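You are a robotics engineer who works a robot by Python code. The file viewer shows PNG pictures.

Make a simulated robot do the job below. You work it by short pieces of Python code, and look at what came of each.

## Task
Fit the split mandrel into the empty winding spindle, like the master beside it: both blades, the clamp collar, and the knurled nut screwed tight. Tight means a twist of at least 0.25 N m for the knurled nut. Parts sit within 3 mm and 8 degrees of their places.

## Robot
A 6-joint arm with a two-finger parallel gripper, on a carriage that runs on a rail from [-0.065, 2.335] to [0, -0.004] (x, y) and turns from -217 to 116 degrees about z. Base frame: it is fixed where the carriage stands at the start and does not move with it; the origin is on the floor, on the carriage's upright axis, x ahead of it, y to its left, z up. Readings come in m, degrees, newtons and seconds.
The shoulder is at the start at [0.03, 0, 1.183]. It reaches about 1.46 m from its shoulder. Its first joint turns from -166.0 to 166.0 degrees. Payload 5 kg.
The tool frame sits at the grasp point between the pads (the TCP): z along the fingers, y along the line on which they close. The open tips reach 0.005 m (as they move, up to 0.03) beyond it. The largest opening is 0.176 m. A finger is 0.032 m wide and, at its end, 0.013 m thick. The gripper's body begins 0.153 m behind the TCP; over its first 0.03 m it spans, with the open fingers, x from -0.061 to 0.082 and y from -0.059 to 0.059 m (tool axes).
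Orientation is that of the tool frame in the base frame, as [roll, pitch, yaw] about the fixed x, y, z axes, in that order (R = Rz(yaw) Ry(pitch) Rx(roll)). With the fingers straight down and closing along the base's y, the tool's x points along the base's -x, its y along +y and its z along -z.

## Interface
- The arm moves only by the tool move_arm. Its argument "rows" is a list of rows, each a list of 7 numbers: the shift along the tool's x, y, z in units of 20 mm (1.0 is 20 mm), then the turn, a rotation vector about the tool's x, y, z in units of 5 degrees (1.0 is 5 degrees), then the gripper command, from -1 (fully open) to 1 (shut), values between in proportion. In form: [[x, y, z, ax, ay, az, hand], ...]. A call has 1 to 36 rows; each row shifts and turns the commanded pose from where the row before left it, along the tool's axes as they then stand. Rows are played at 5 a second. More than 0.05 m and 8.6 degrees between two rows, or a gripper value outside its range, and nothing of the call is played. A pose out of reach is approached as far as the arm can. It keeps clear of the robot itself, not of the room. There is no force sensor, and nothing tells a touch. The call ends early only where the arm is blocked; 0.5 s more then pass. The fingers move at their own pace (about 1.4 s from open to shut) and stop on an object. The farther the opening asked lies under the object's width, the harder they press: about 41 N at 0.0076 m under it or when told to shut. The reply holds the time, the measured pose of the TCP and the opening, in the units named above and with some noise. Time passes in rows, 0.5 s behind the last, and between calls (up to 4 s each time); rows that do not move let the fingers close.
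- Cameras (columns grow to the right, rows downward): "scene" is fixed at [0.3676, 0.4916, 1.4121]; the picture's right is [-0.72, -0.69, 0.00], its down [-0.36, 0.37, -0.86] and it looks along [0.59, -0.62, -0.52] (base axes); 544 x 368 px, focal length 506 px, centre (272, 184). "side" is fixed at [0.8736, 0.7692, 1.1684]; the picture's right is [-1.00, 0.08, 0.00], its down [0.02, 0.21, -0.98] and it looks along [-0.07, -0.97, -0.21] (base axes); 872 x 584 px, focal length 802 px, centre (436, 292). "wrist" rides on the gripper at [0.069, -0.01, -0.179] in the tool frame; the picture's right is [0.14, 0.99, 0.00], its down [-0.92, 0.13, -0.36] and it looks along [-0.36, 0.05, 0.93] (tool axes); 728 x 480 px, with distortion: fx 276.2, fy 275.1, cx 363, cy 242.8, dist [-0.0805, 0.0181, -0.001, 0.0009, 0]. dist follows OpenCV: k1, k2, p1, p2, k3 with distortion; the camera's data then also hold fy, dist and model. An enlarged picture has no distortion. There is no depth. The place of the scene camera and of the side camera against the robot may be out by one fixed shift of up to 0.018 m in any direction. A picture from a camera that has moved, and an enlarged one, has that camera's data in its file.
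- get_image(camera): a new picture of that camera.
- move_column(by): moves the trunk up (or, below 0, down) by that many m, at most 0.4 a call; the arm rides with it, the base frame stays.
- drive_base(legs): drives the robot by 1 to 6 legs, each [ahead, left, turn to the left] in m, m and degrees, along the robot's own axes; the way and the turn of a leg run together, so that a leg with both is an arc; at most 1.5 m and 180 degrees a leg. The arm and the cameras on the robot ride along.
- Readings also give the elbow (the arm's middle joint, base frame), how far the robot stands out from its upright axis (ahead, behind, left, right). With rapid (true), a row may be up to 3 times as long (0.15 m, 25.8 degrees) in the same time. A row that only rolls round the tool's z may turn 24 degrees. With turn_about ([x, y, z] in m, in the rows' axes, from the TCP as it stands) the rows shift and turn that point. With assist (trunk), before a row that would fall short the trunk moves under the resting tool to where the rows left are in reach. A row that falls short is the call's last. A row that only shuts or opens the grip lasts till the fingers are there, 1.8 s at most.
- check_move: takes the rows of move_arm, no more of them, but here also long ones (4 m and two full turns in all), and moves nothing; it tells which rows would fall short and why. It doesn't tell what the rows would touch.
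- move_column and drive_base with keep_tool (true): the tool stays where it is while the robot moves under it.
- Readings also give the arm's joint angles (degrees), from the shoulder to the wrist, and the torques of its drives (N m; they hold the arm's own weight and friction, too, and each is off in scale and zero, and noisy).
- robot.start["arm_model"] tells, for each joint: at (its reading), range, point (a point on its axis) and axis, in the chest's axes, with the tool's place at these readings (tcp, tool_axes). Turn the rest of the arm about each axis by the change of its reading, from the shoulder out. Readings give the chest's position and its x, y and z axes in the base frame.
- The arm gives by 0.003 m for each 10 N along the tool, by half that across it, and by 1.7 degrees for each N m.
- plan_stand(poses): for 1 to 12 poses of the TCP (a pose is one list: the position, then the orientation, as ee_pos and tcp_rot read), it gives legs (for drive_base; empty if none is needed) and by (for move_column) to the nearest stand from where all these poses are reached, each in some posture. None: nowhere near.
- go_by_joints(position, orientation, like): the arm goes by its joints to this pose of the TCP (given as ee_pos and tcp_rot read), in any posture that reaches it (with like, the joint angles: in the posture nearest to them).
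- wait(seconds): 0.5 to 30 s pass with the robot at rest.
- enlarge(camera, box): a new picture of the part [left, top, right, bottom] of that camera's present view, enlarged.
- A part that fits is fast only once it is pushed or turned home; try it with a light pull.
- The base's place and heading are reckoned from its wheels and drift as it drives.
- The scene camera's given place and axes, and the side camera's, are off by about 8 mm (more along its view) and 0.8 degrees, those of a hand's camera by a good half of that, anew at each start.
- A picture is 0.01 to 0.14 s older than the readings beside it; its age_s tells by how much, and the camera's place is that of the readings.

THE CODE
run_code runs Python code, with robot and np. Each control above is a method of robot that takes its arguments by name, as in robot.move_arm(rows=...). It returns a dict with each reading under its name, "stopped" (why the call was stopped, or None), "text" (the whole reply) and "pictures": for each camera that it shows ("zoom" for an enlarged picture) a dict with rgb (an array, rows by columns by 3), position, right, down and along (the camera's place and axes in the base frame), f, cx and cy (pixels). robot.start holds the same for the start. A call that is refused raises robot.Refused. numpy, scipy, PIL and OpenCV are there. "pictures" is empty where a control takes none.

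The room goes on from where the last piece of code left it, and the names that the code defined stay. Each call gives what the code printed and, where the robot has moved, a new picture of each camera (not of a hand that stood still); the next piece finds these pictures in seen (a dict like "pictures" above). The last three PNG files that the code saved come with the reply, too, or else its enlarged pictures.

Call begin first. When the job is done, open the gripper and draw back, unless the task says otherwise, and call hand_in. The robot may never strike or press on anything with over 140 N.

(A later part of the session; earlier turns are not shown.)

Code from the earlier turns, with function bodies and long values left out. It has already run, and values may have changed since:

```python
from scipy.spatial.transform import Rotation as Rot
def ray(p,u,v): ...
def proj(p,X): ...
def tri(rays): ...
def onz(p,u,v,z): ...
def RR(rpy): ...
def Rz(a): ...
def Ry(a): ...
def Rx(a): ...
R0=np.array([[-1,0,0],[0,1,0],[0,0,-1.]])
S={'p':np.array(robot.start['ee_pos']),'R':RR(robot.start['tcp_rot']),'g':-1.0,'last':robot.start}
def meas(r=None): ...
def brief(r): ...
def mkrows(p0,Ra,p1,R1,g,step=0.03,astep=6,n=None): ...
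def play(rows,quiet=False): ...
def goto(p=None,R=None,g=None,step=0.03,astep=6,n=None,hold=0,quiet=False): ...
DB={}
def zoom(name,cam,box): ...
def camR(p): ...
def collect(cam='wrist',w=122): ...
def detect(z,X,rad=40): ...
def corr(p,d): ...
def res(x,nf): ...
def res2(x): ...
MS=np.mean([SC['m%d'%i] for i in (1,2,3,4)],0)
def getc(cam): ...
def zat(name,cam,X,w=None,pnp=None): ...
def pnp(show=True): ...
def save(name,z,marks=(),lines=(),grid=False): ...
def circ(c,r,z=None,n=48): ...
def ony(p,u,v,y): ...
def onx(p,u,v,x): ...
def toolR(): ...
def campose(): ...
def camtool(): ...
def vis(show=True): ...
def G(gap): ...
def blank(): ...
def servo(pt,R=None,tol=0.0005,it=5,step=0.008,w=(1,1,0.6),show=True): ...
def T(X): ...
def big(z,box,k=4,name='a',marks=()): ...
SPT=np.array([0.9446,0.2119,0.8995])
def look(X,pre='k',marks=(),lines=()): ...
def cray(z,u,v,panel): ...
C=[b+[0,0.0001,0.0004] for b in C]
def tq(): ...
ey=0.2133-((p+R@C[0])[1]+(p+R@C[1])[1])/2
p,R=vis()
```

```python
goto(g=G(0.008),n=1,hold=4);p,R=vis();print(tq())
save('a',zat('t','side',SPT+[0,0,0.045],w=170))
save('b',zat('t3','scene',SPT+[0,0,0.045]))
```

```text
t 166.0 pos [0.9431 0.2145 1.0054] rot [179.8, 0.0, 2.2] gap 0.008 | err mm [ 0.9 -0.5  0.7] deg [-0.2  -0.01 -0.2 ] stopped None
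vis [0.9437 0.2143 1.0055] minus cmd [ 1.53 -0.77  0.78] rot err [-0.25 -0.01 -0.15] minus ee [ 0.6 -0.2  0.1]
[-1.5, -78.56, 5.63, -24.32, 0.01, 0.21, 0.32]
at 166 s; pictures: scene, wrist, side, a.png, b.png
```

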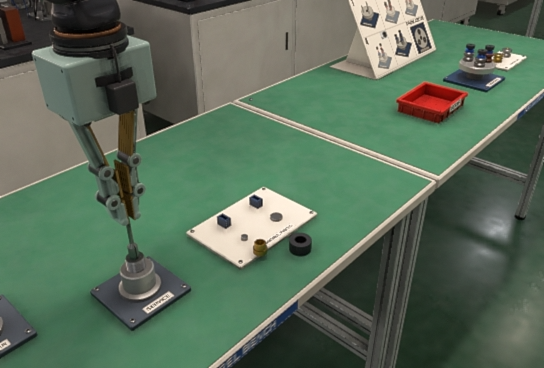

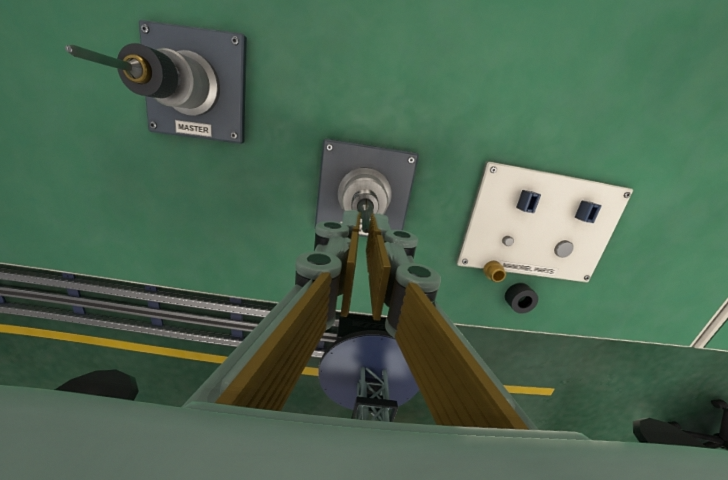

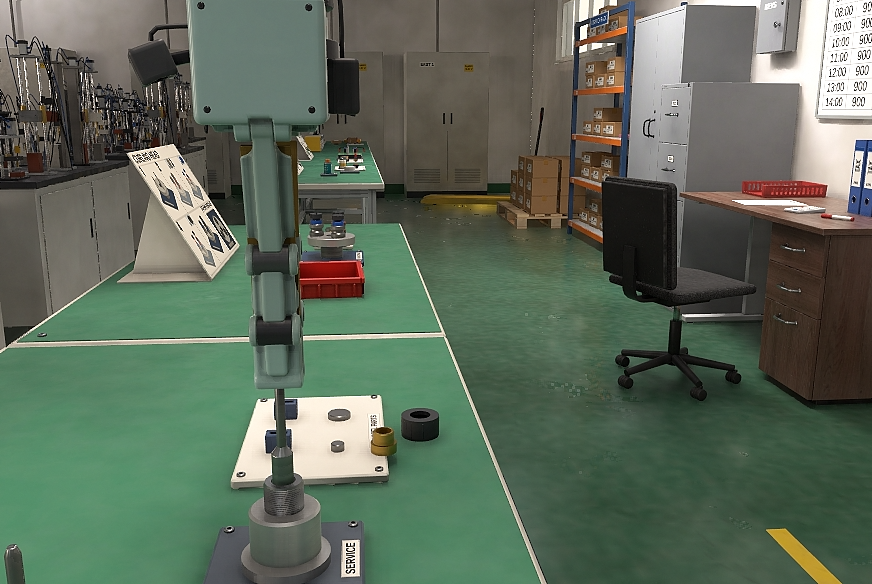

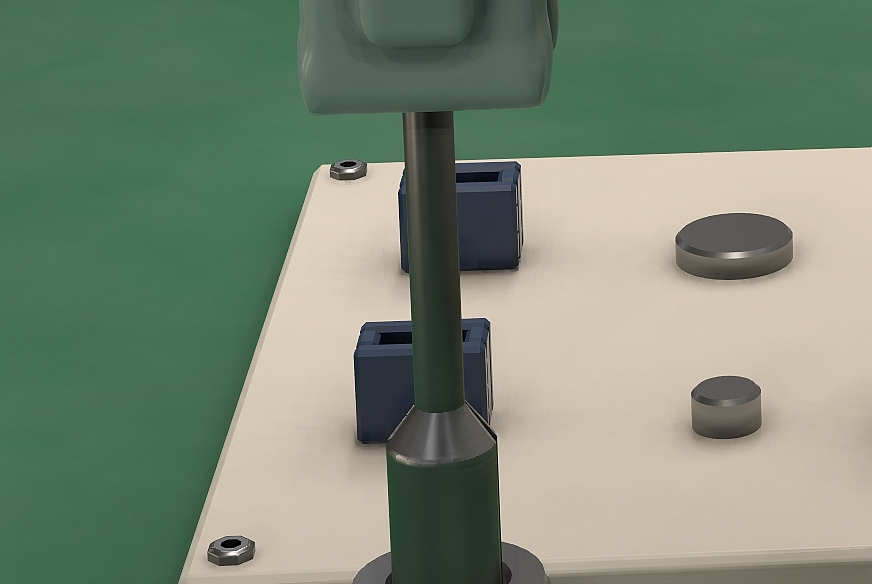

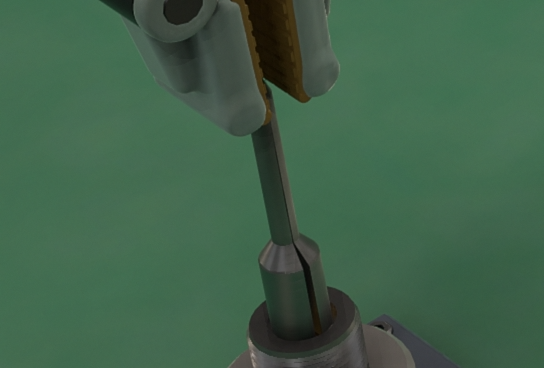

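```python
goto(S['p']+[0,0,0.05],step=0.008,hold=3);p,R=vis()
w,s_,c_=look(np.array([0.9446,0.2119,0.975]),pre='m');LT=(w,s_,c_)
goto([0.944,0.215,1.07],Rz(90)@R0,astep=8,quiet=True)
goto([0.93,0.1,1.07],Rz(0)@R0,astep=8,g=G(0.06),quiet=True)
goto([0.88,-0.01,0.97],Rz(0)@R0,hold=4);p,R=vis()
w,s_,c_=look(np.array([0.865,0.005,0.842]),pre='k');LC=(w,s_,c_)
w,s_,c_=look(np.array([0.826,-0.06,0.836]),pre='n');LN=(w,s_,c_)
```

```text
t 168.1 pos [0.9445 0.2151 1.0552] rot [179.8, 0.0, 2.2] gap 0.008 | err mm [2.3 0.1 0.5] deg [-0.2  -0.01 -0.2 ] stopped None
vis [0.945  0.2145 1.0555] minus cmd [ 2.8  -0.54  0.74] rot err [-0.24 -0.03 -0.15] minus ee [ 0.5 -0.6  0.3]
t 175.7 pos [ 0.8817 -0.0109  0.9692] rot [179.8, 0.3, -179.8] gap 0.0595 | err mm [ 1.7 -0.9 -0.8] deg [ 0.2 -0.3  0.2] stopped None
vis [ 0.8816 -0.0102  0.9701] minus cmd [ 1.6  -0.2   0.09] rot err [ 0.13 -0.1   0.17] minus ee [-0.1  0.7  0.9]
at 176 s; pictures: scene, wrist, side, m.png, k.png, n.png
```

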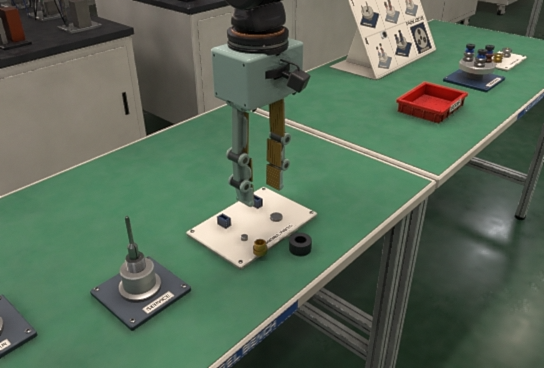

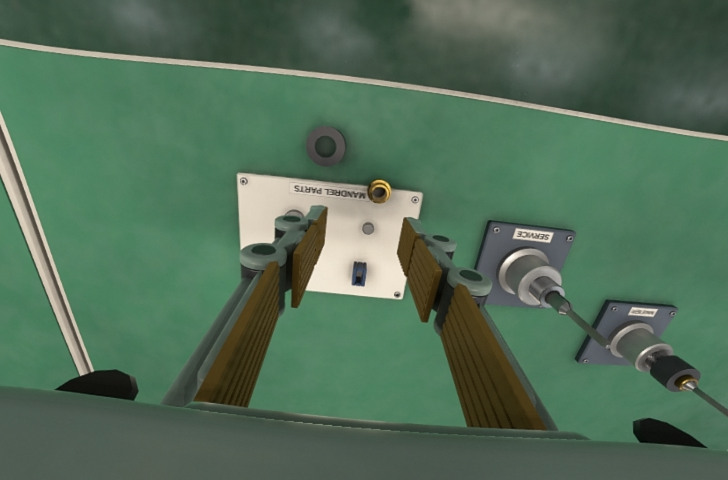

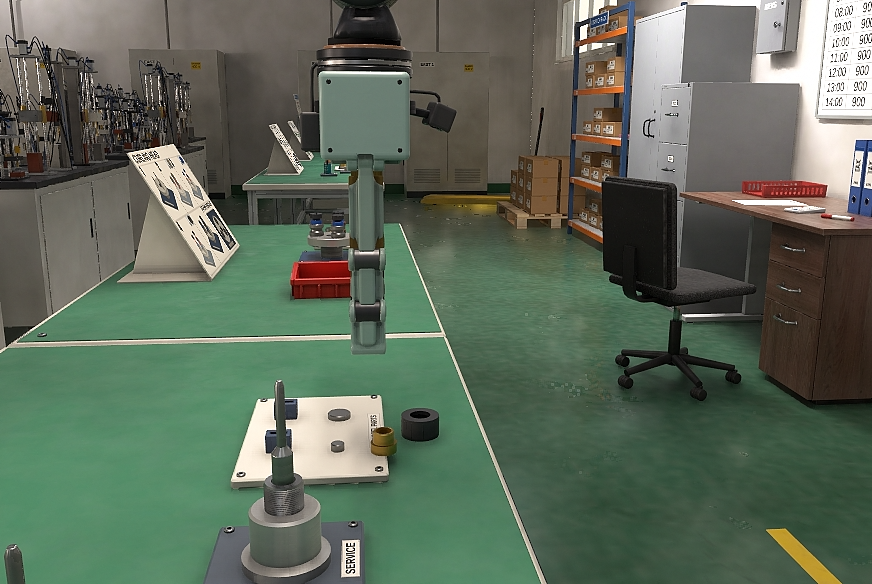

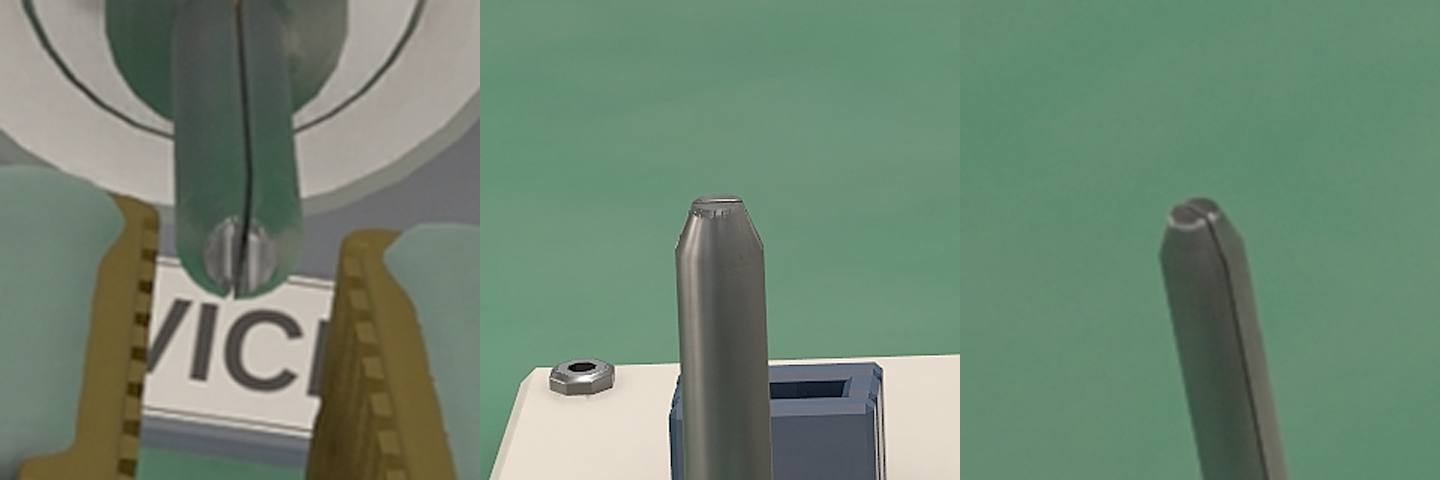

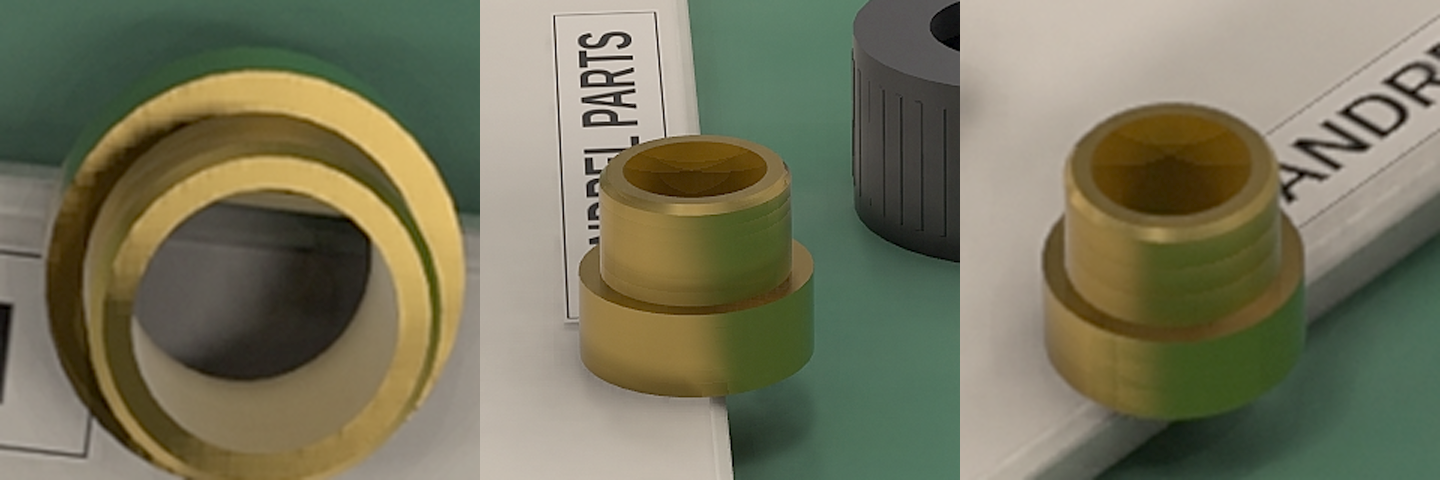

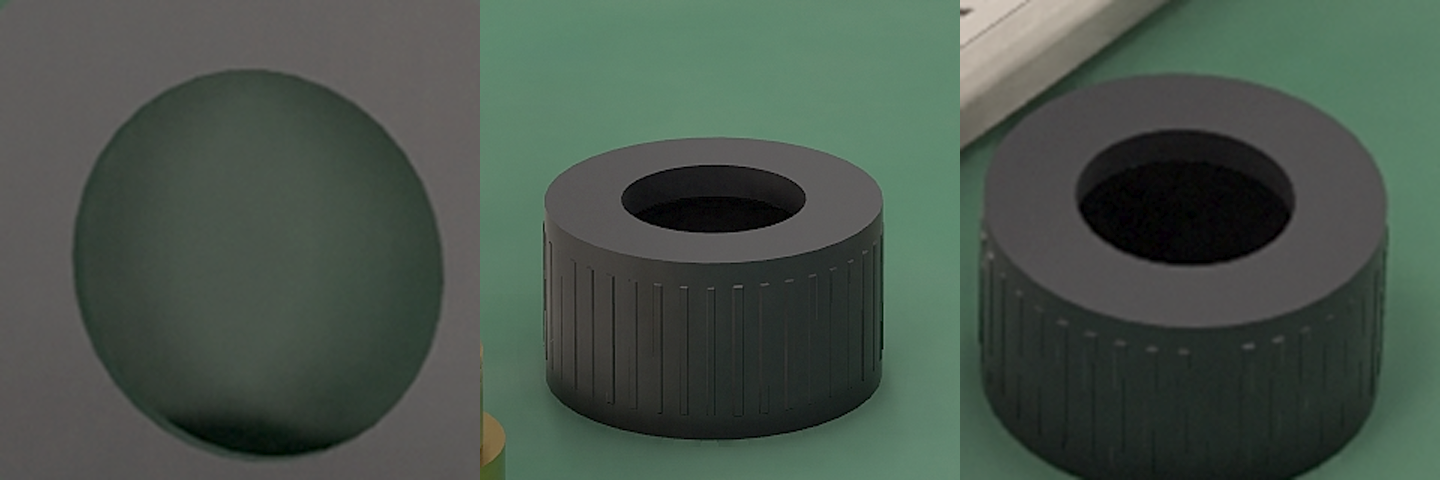

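```python
print('tips',tri([cray(LT[0],241,256,0),cray(LT[1],717,203,1),cray(LT[2],1196,213,2)]))
COL,e=tri([cray(LC[0],266,321,0),cray(LC[1],696,170,1),cray(LC[2],1172,165,2)]);print('collar',COL,e)
NUT,e=tri([cray(LN[0],258,265,0),cray(LN[1],714,199,1),cray(LN[2],1186,197,2)]);print('nut',NUT,e)
def rz(ry,c):
    o,d=ry;t=((c[:2]-o[:2])@d[:2])/(d[:2]@d[:2]);X=o+t*d
    return np.round([np.linalg.norm(X[:2]-c[:2])*1000,X[2]*1000],2)
def front(ry,c,r):
    o,d=ry;t=((c[:2]-o[:2])@d[:2])/(d[:2]@d[:2]);X=o+t*d;h=np.linalg.norm(X[:2]-c[:2]);t-=np.sqrt(max(r*r-h*h,0))/np.linalg.norm(d[:2]);return np.round((o+t*d)[2]*1000,2)
for nm,uv in dict(id_l=(623,170),id_r=(768,169),od_l=(601,182),od_r=(791,180),fl_l=(579,273),fl_r=(814,270),bot_l=(580,352),bot_r=(813,348)).items(): print(nm,rz(cray(LC[1],*uv,1),COL))
print('flange top',front(cray(LC[1],697,314,1),COL,0.0125),'bottom',front(cray(LC[1],697,397,1),COL,0.0125))
for nm,uv in dict(id_l=(621,199),id_r=(806,198),od_l=(545,199),od_r=(884,199),kn=(543,225)).items(): print(nm,rz(cray(LN[1],*uv,1),NUT))
print('nut bottom',front(cray(LN[1],714,439,1),NUT,0.0195))
```

```text
tips (array([0.9447, 0.212 , 0.9782]), [0.00010788639546345246, 0.0001487240131277672, 0.00016279111209246183])
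collar [0.8679 0.0063 0.8513] [4.377948311320328e-05, 3.6711180192677356e-05, 5.2686434766856804e-05]
nut [ 0.8269 -0.0582  0.8423] [8.169484023866363e-05, 6.799945430119395e-05, 4.438050579813467e-05]
id_l [  8.31 851.54]
id_r [  8.24 851.24]
od_l [ 10.84 850.16]
od_r [ 10.85 849.86]
fl_l [ 13.51 839.12]
fl_r [ 13.4  838.78]
bot_l [ 13.54 829.4 ]
bot_r [ 13.21 829.16]
flange top 839.12 bottom 829.02
id_l [ 11.57 842.39]
id_r [ 11.33 842.42]
od_l [ 20.97 842.58]
od_r [ 20.99 842.39]
kn [ 21.24 839.16]
nut bottom 818.89
at 176 s; pictures: none, as the robot has not moved
```

```python
goto([0.867,0.0068,0.91],Rz(1.5)@R0,g=G(0.036),step=0.015,hold=3);vis()
servo([COL[0],COL[1],0.8698],step=0.006,tol=0.0005,it=6)
p,R=vis()
save('a',zat('t','wrist',COL,pnp=S['d']))
save('b',zat('t3','scene',COL))
```

```text
t 177.4 pos [0.867  0.0064 0.909 ] rot [-180.0, 0.1, -178.8] gap 0.0354 | err mm [-0.  -0.4 -1. ] deg [ 0.  -0.1 -0.3] stopped None
vis [0.8679 0.0066 0.9099] minus cmd [ 0.94 -0.15 -0.05] rot err [ 0.07 -0.   -0.34] minus ee [0.9 0.2 0.9]
 servo 0 err [-0.64 -0.39  0.65]
 servo 1 err [0.12 0.32 0.62]
 servo 2 err [ 0.12  0.28 -0.44]
vis [0.868  0.0066 0.8694] minus cmd [0.64 0.09 0.54] rot err [ 0.1   0.02 -0.33] minus ee [-1.3  1.3  1.3]
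at 181 s; pictures: scene, wrist, side, a.png, b.png
```

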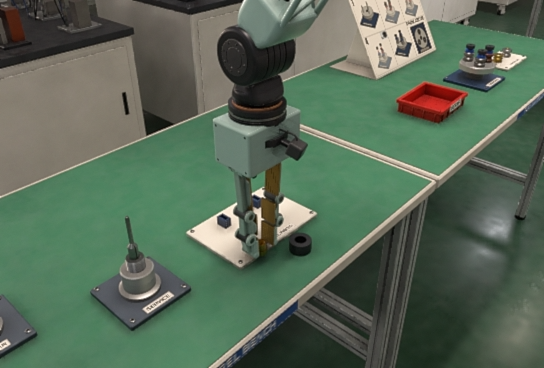

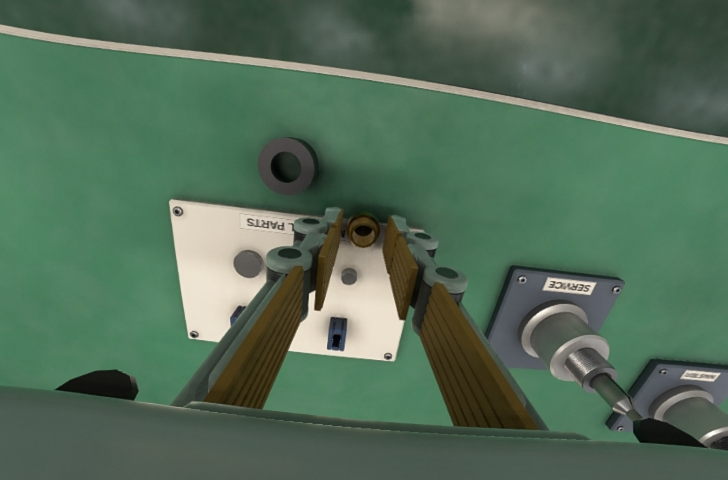

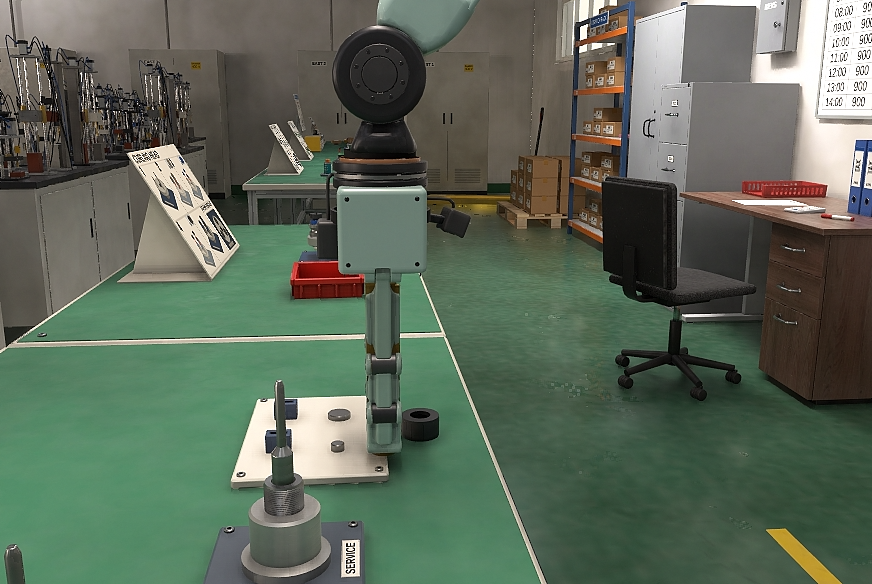

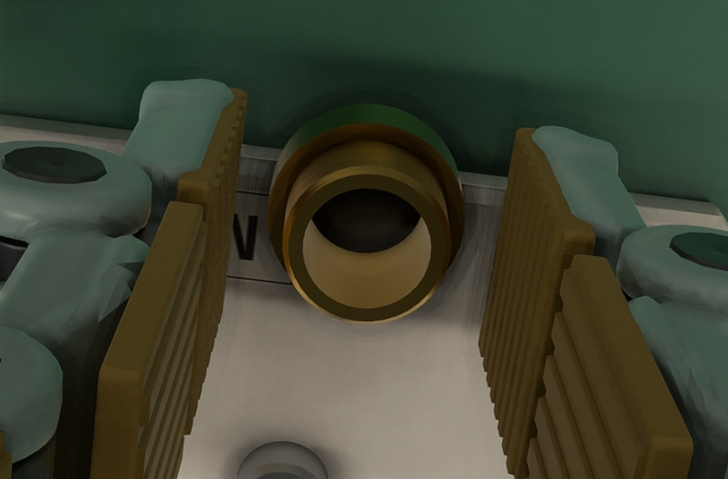

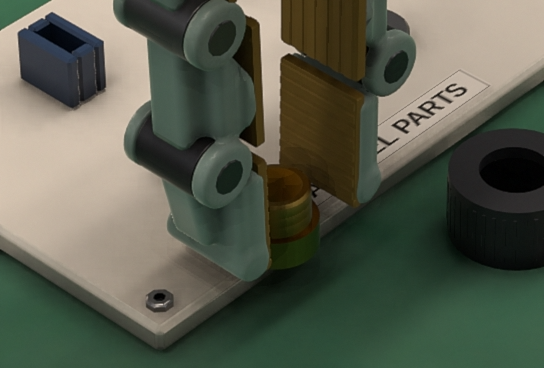

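```python
rows=[[0,0,0,0,0,0,G(g)] for g in (0.029,0.025,0.021,0.017,0.013)]+[[0,0,0,0,0,0,G(0.013)]]*2
play(rows)
goto(S['p']+[0,0,0.02],step=0.004,hold=1)
goto(S['p']+[0,0,0.08],step=0.012,hold=3);p,R=vis()
CC=np.array([0,-0.0003,0.0181])
def ring(p,R,c,r,dz=0,n=48):
    a=np.linspace(0,2*np.pi,n+1);return (p+(R@(np.c_[r*np.cos(a),r*np.sin(a),np.full(n+1,dz)]+c).T).T)
L=[ring(p,R,CC,0.00825),ring(p,R,CC,0.0135,0.0122),ring(p,R,CC,0.0135,0.0223)]
w,s_,c_=look(p+R@(CC+[0,0,0.008]),lines=L)
```

```text
t 183.7 pos [0.8692 0.0053 0.8681] rot [180.0, 0.0, -178.3] gap 0.0212 | err mm [ 1.9 -1.2 -0.7] deg [0.  0.  0.2] stopped None
t 185.3 pos [0.8677 0.0072 0.8887] rot [180.0, 0.0, -178.3] gap 0.0212 | err mm [ 0.4  0.7 -0.1] deg [0.  0.  0.2] stopped None
t 187.3 pos [0.8669 0.0073 0.9677] rot [180.0, 0.0, -178.3] gap 0.0212 | err mm [-0.4  0.8 -1.1] deg [0.  0.  0.2] stopped None
vis [0.8672 0.0069 0.9693] minus cmd [-0.11  0.39  0.47] rot err [0.1  0.01 0.17] minus ee [ 0.3 -0.4  1.6]
at 187 s; pictures: scene, wrist, side, k.png
```

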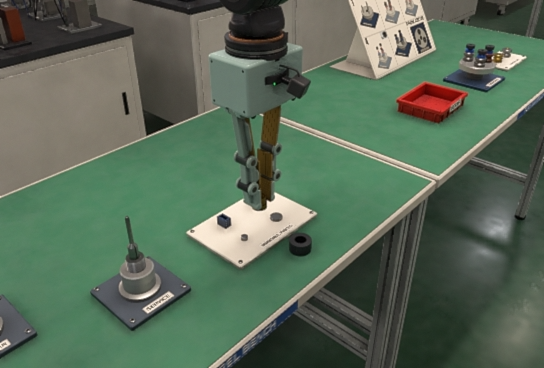

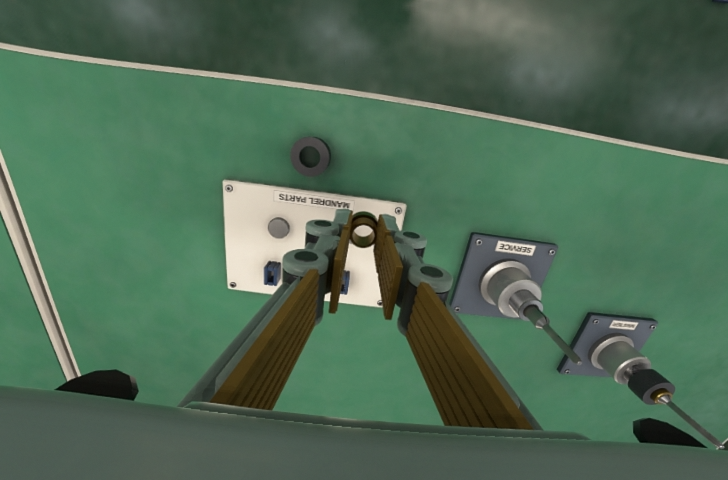

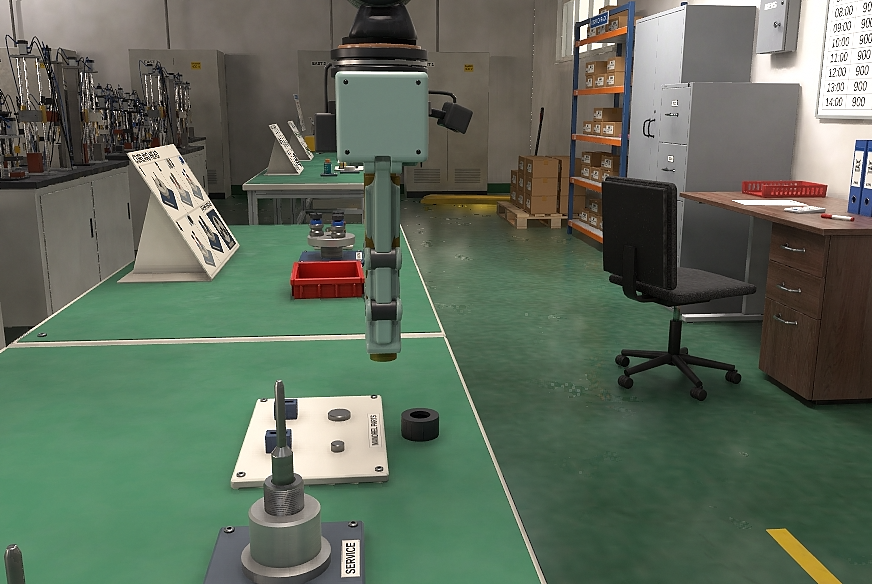

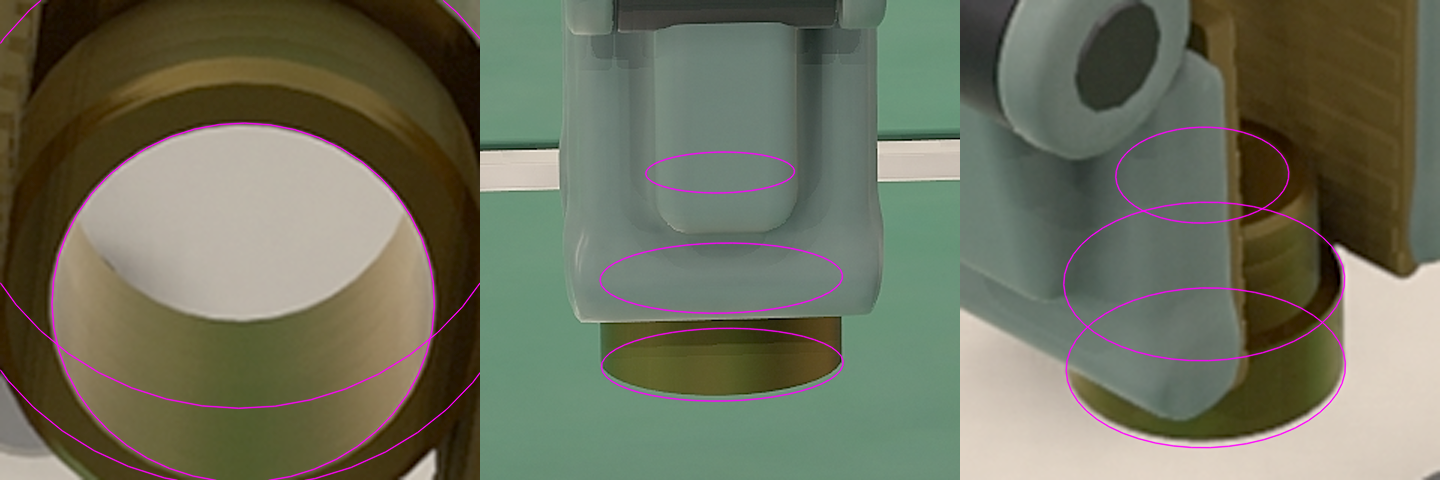

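```python
goto([0.867,0.0068,1.045],step=0.02,quiet=True)
goto([0.9435,0.2125,1.04],step=0.025,hold=3);vis()
AX=np.array([0.9447,0.2122])
servo([*AX,1.025],it=2)
p,R=vis()
w,s_,c_=look(p+R@(CC+[0,0,0.02]),pre='m')
servo([*AX,0.968],step=0.005,it=4)
p,R=vis()
w,s_,c_=look(p+R@(CC+[0,0,0.02]))
```

```text
t 191.0 pos [0.945  0.2129 1.0372] rot [179.9, 0.1, -178.4] gap 0.0212 | err mm [ 1.5  0.4 -2.8] deg [ 0.1 -0.1  0.1] stopped None
vis [0.9445 0.2127 1.0393] minus cmd [ 1.01  0.25 -0.73] rot err [ 0.13 -0.05  0.15] minus ee [-0.5 -0.2  2.1]
 servo 0 err [ 0.64 -0.99  0.58]
 servo 1 err [-0.11 -0.22  0.48]
vis [0.9446 0.212  1.0255] minus cmd [ 1.4  -0.78  0.22] rot err [ 0.06 -0.01  0.17] minus ee [0.8 0.3 0.5]
 servo 0 err [ 0.18  0.1  -0.74]
vis [0.9449 0.2123 0.9672] minus cmd [ 1.6  -0.67 -0.54] rot err [0.07 0.02 0.17] minus ee [-0.  -1.2  0.3]
at 196 s; pictures: scene, wrist, side, m.png, k.png
```

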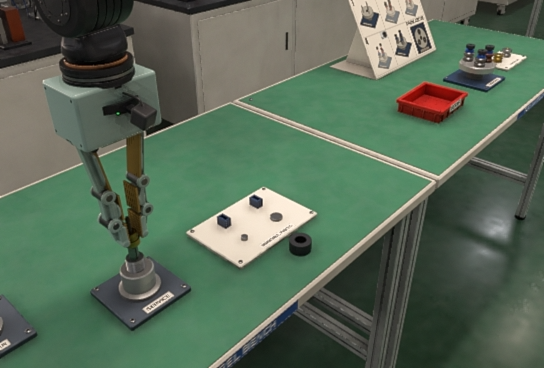

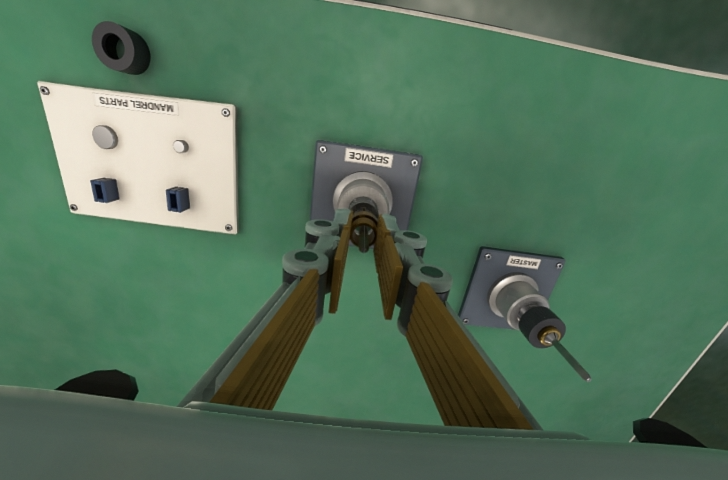

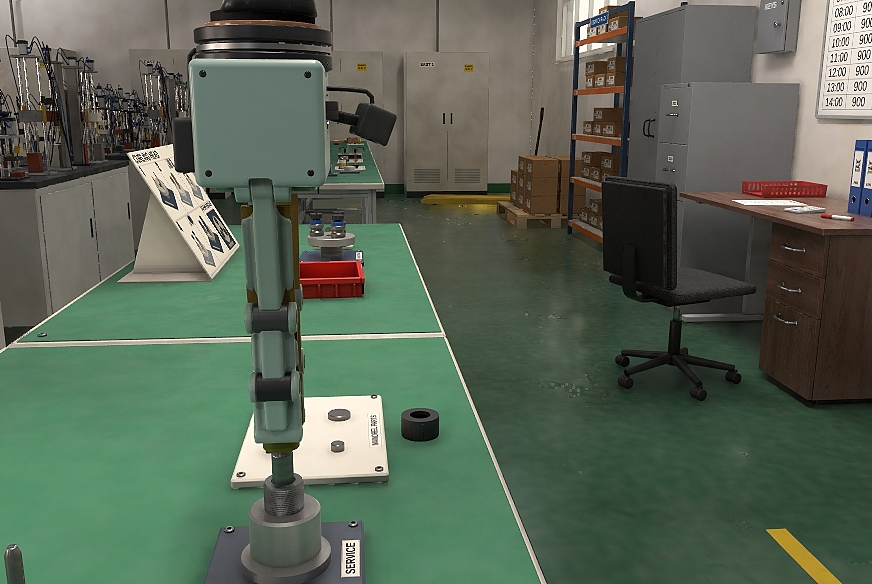

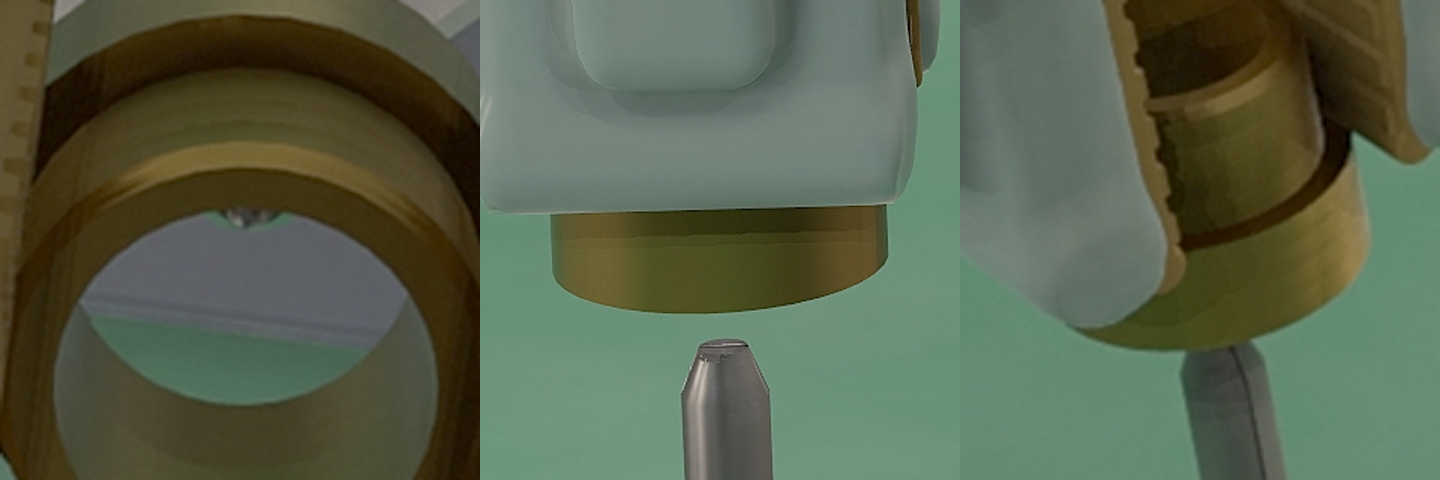

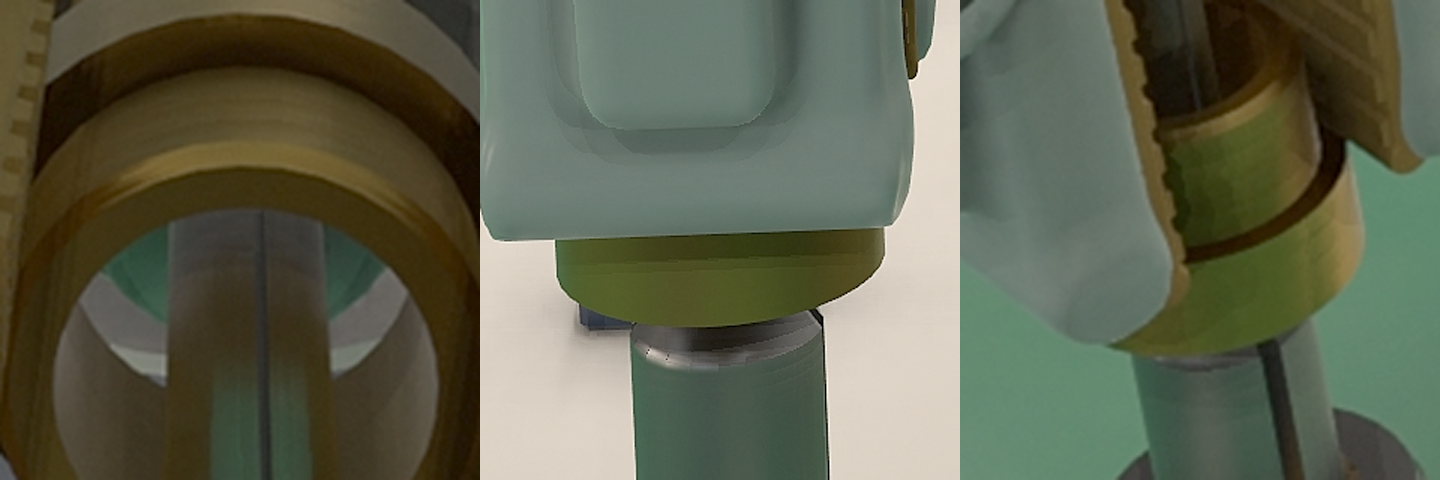

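```python
def down(ztarget,axy,dz=0.004,lim=0.0025,gain=0.6):
    p,R=vis(False);z0=p[2]-S['p'][2]
    for i in range(30):
        if p[2]<ztarget+0.0004: break
        e=np.clip((np.array(axy)-p[:2])*gain,-0.0007,0.0007)
        goto(S['p']+[e[0],e[1],-min(dz,max(p[2]-ztarget,0.001))],step=0.0012,hold=2,quiet=True);p,R=vis(False)
        lag=p[2]-S['p'][2]
        print(np.round(p,4),'lag',round(lag*1000,1),np.round(Rot.from_matrix(R@S['R'].T).as_rotvec(degrees=True),2),tq())
        if lag>lim: print('resist');break
    return p,R
p,R=down(0.937,[0.9445,0.2122])
w,s_,c_=look(p+R@(CC+[0,0,0.02]))
```

```text
[0.9448 0.2123 0.9636] lag -0.1 [ 0.08 -0.01  0.17] [-1.64, -79.31, 5.23, -23.59, -0.09, 0.32, 0.27]
[0.9449 0.2123 0.9597] lag -0.1 [ 0.08 -0.    0.17] [-1.38, -79.18, 5.34, -23.92, -0.19, 0.19, 0.28]
[0.9442 0.2122 0.9561] lag 0.4 [0.08 0.04 0.17] [-1.93, -79.41, 5.2, -23.41, -0.16, 0.34, 0.37]
[0.9436 0.213  0.9517] lag -0.1 [0.06 0.01 0.17] [-1.28, -79.13, 5.27, -24.6, 0.01, 0.43, 0.34]
[0.9443 0.2122 0.9477] lag -0.1 [ 0.07 -0.05  0.17] [-1.06, -79.71, 5.51, -24.22, 0.01, 0.38, 0.29]
[0.9444 0.2123 0.9431] lag -0.7 [ 0.06 -0.    0.18] [-1.07, -79.79, 5.44, -24.01, 0.02, 0.48, 0.25]
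[0.9443 0.2117 0.9399] lag 0.1 [0.09 0.   0.17] [-1.29, -80.0, 5.75, -23.67, -0.05, 0.33, 0.31]
[0.9442 0.2117 0.9393] lag 2.4 [0.08 0.   0.16] [-1.07, -73.28, 5.32, -20.27, -0.11, -0.15, 0.32]
[0.9446 0.2119 0.9393] lag 4.7 [0.06 0.02 0.17] [-2.39, -69.01, 5.08, -20.49, 0.23, -1.14, 0.26]
resist
at 207 s; pictures: scene, wrist, side, k.png
```

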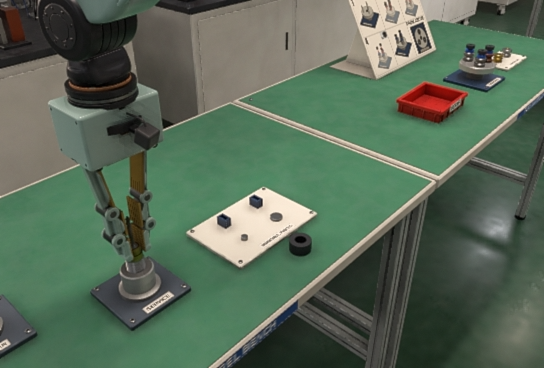

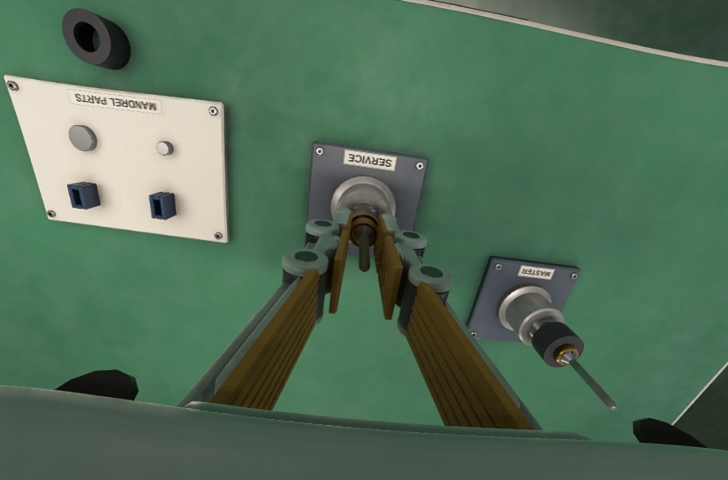

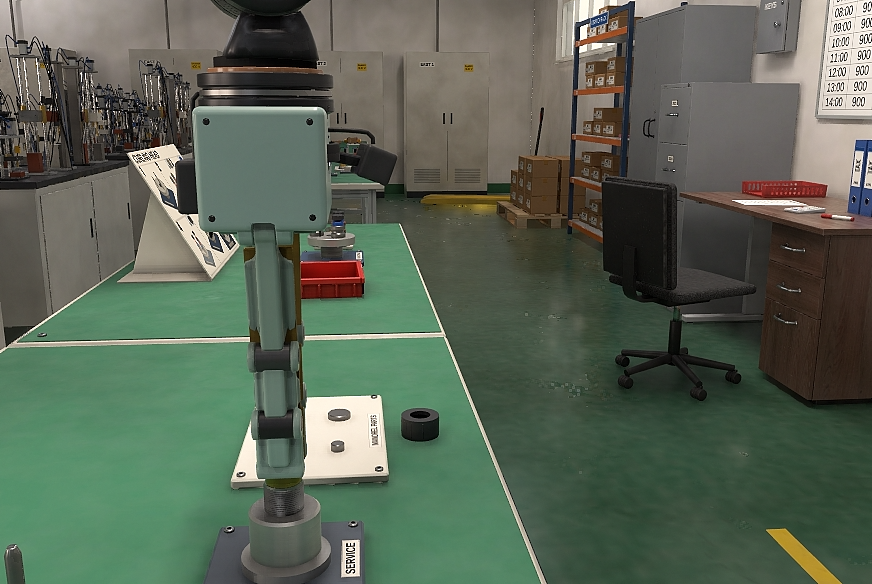

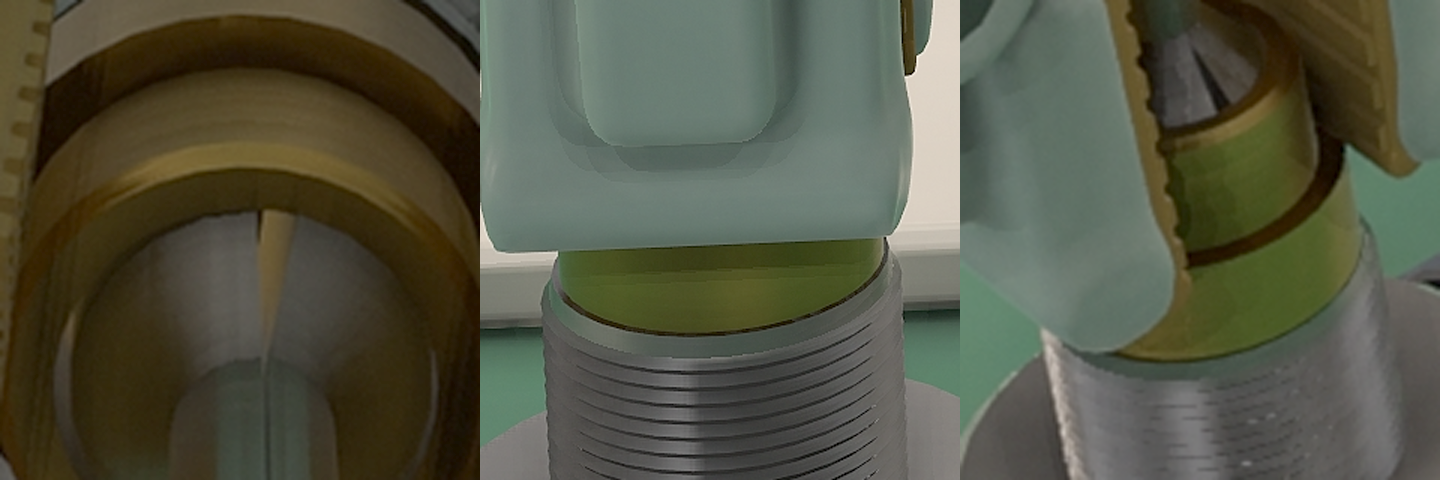

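```python
goto(S['p']+[0,0,0.0045],step=0.0015,hold=1,quiet=True)
goto(g=G(0.04),n=1,hold=3)
goto(S['p']+[0,0,0.11],step=0.012,hold=3)
save('a',zat('t','side',SPT+[0,0,0.01]))
goto([0.92,0.42,1.06],Ry(-12)@R0,g=G(0.12),hold=4);p,R=vis()
z=zat('ms3','wrist',[MS[0],MS[1],0.905],pnp=S['d']);save('b',z)
goto([0.99,0.29,1.06],Rz(0)@R0,hold=4);p,R=vis()
z=zat('ms4','wrist',[MS[0],MS[1],0.905],pnp=S['d']);save('c',z)
```

```text
t 209.3 pos [0.945  0.2128 0.9367] rot [180.0, 0.0, -178.3] gap 0.0405 | err mm [ 1.1 -0.  -2.4] deg [0.  0.  0.2] stopped None
t 212.0 pos [0.9435 0.2132 1.0482] rot [180.0, 0.0, -178.3] gap 0.0405 | err mm [-0.4  0.4 -0.9] deg [0.  0.  0.2] stopped None
t 214.3 pos [0.9221 0.419  1.0589] rot [-179.9, 12.2, 180.0] gap 0.1198 | err mm [ 2.1 -1.  -1.1] deg [-0.1  -0.2  -0.02] stopped None
vis [0.9216 0.4189 1.0583] minus cmd [ 1.58 -1.11 -1.72] rot err [-0.12 -0.23 -0.01] minus ee [-0.5 -0.1 -0.6]
t 216.2 pos [0.9917 0.2904 1.0595] rot [-180.0, 0.2, -179.9] gap 0.1198 | err mm [ 1.7  0.4 -0.5] deg [ 0.  -0.2  0.1] stopped None
vis [0.9915 0.29   1.0602] minus cmd [1.48 0.05 0.2 ] rot err [-0.01 -0.28  0.1 ] minus ee [-0.2 -0.4  0.7]
at 216 s; pictures: scene, wrist, side, a.png, b.png, c.png
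```

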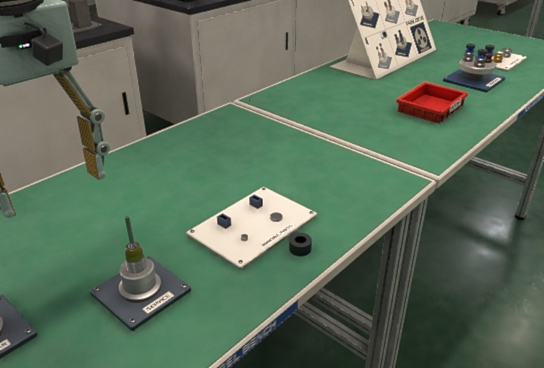

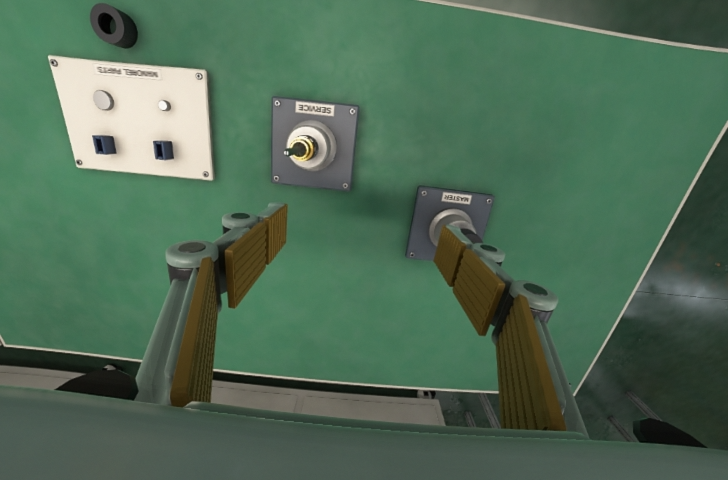

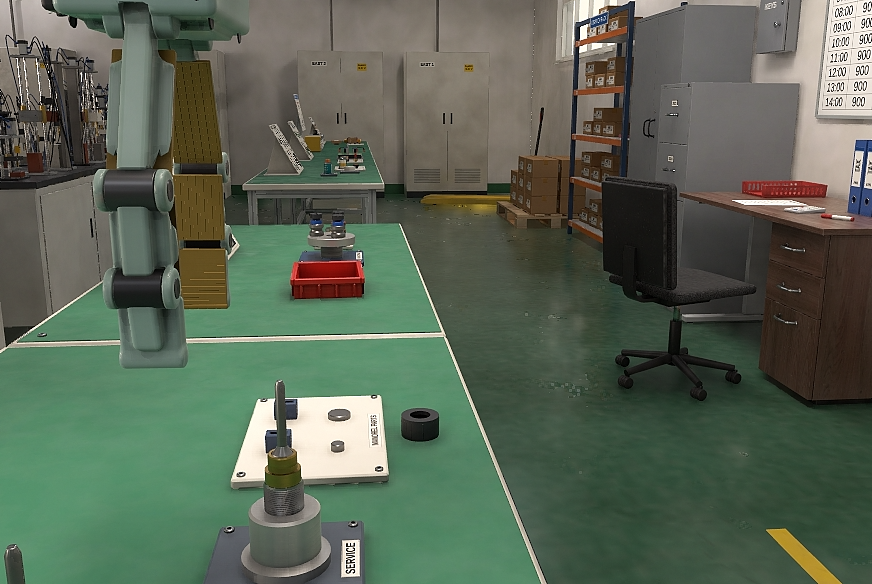

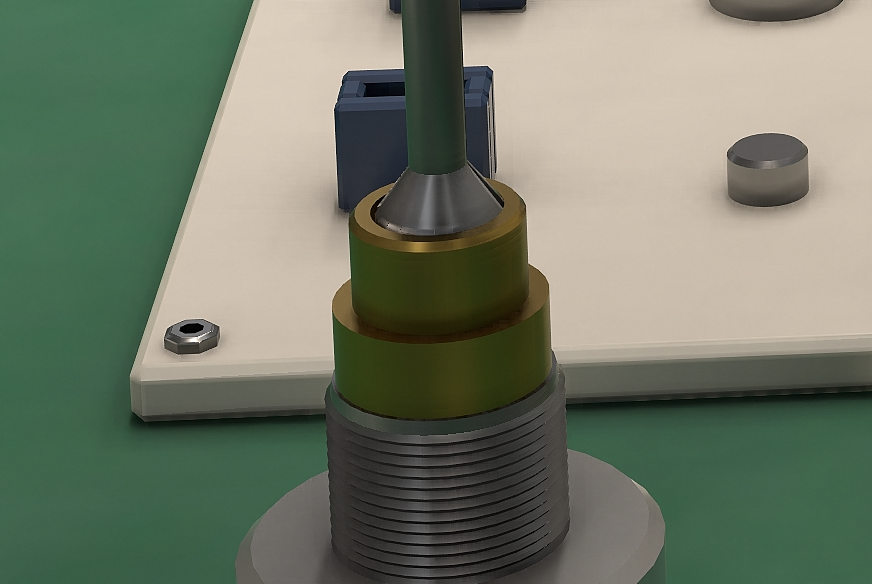

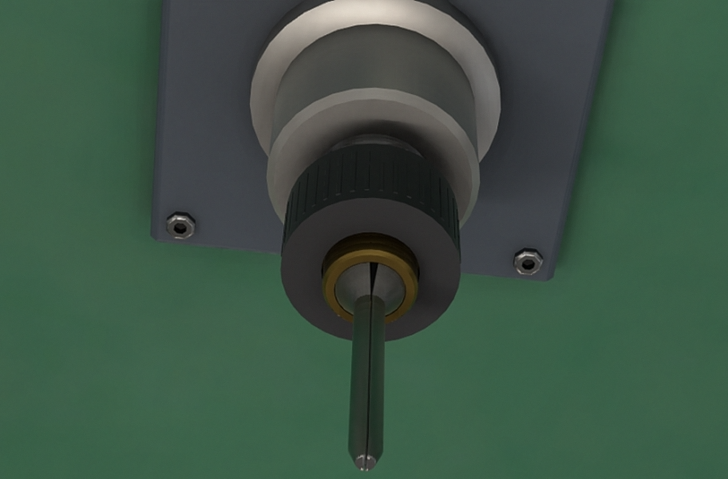

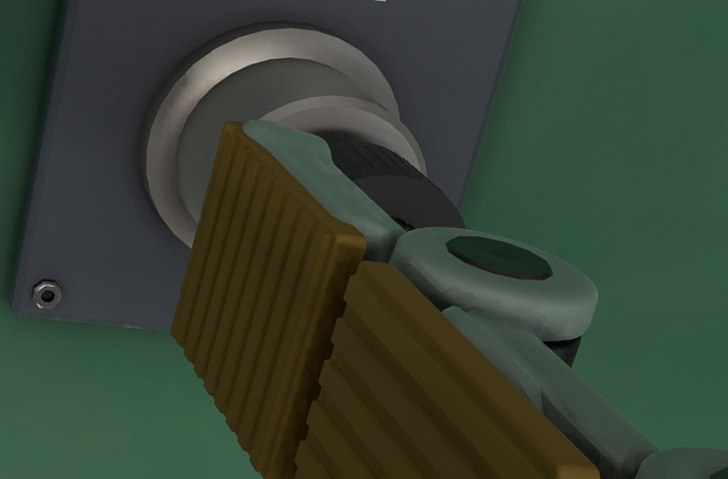

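```python
z=DB['ms3']
for nm,uv in dict(nut=(371,269.5),collar=(370.5,287),tip=(365,462)).items(): print(nm,rz(ray(z,*uv),MS))
save('a',z,lines=[circ(MS,0.021,0.9135),circ(MS,0.00825,0.9215)])
goto([0.83,0.05,1.06],Rz(0)@R0,g=G(0.062),quiet=True)
goto([0.826,-0.058,0.90],Rz(0)@R0,step=0.025,hold=3);vis()
servo([NUT[0],NUT[1]+0.0003,0.852],step=0.006,tol=0.0006)
p,R=vis()
save('b',zat('t','wrist',NUT,pnp=S['d'],w=160))
save('c',zat('t3','scene',NUT))
```

```text
nut [  0.37 913.23]
collar [  0.37 919.98]
tip [  0.28 977.89]
t 220.9 pos [ 0.8263 -0.0577  0.8971] rot [-179.9, 0.1, -179.8] gap 0.0616 | err mm [ 0.3  0.3 -2.9] deg [-0.1 -0.1  0.2] stopped None
vis [ 0.8255 -0.0576  0.8977] minus cmd [-0.48  0.39 -2.27] rot err [-0.05 -0.1   0.17] minus ee [-0.8  0.1  0.6]
 servo 0 err [ 1.02 -0.98  1.95]
 servo 1 err [ 0.24 -0.09  0.73]
vis [ 0.8271 -0.058   0.8527] minus cmd [ 0.55 -0.47  0.01] rot err [-0.07 -0.22  0.09] minus ee [ 0.1 -0.4 -0.1]
at 224 s; pictures: scene, wrist, side, a.png, b.png, c.png
```

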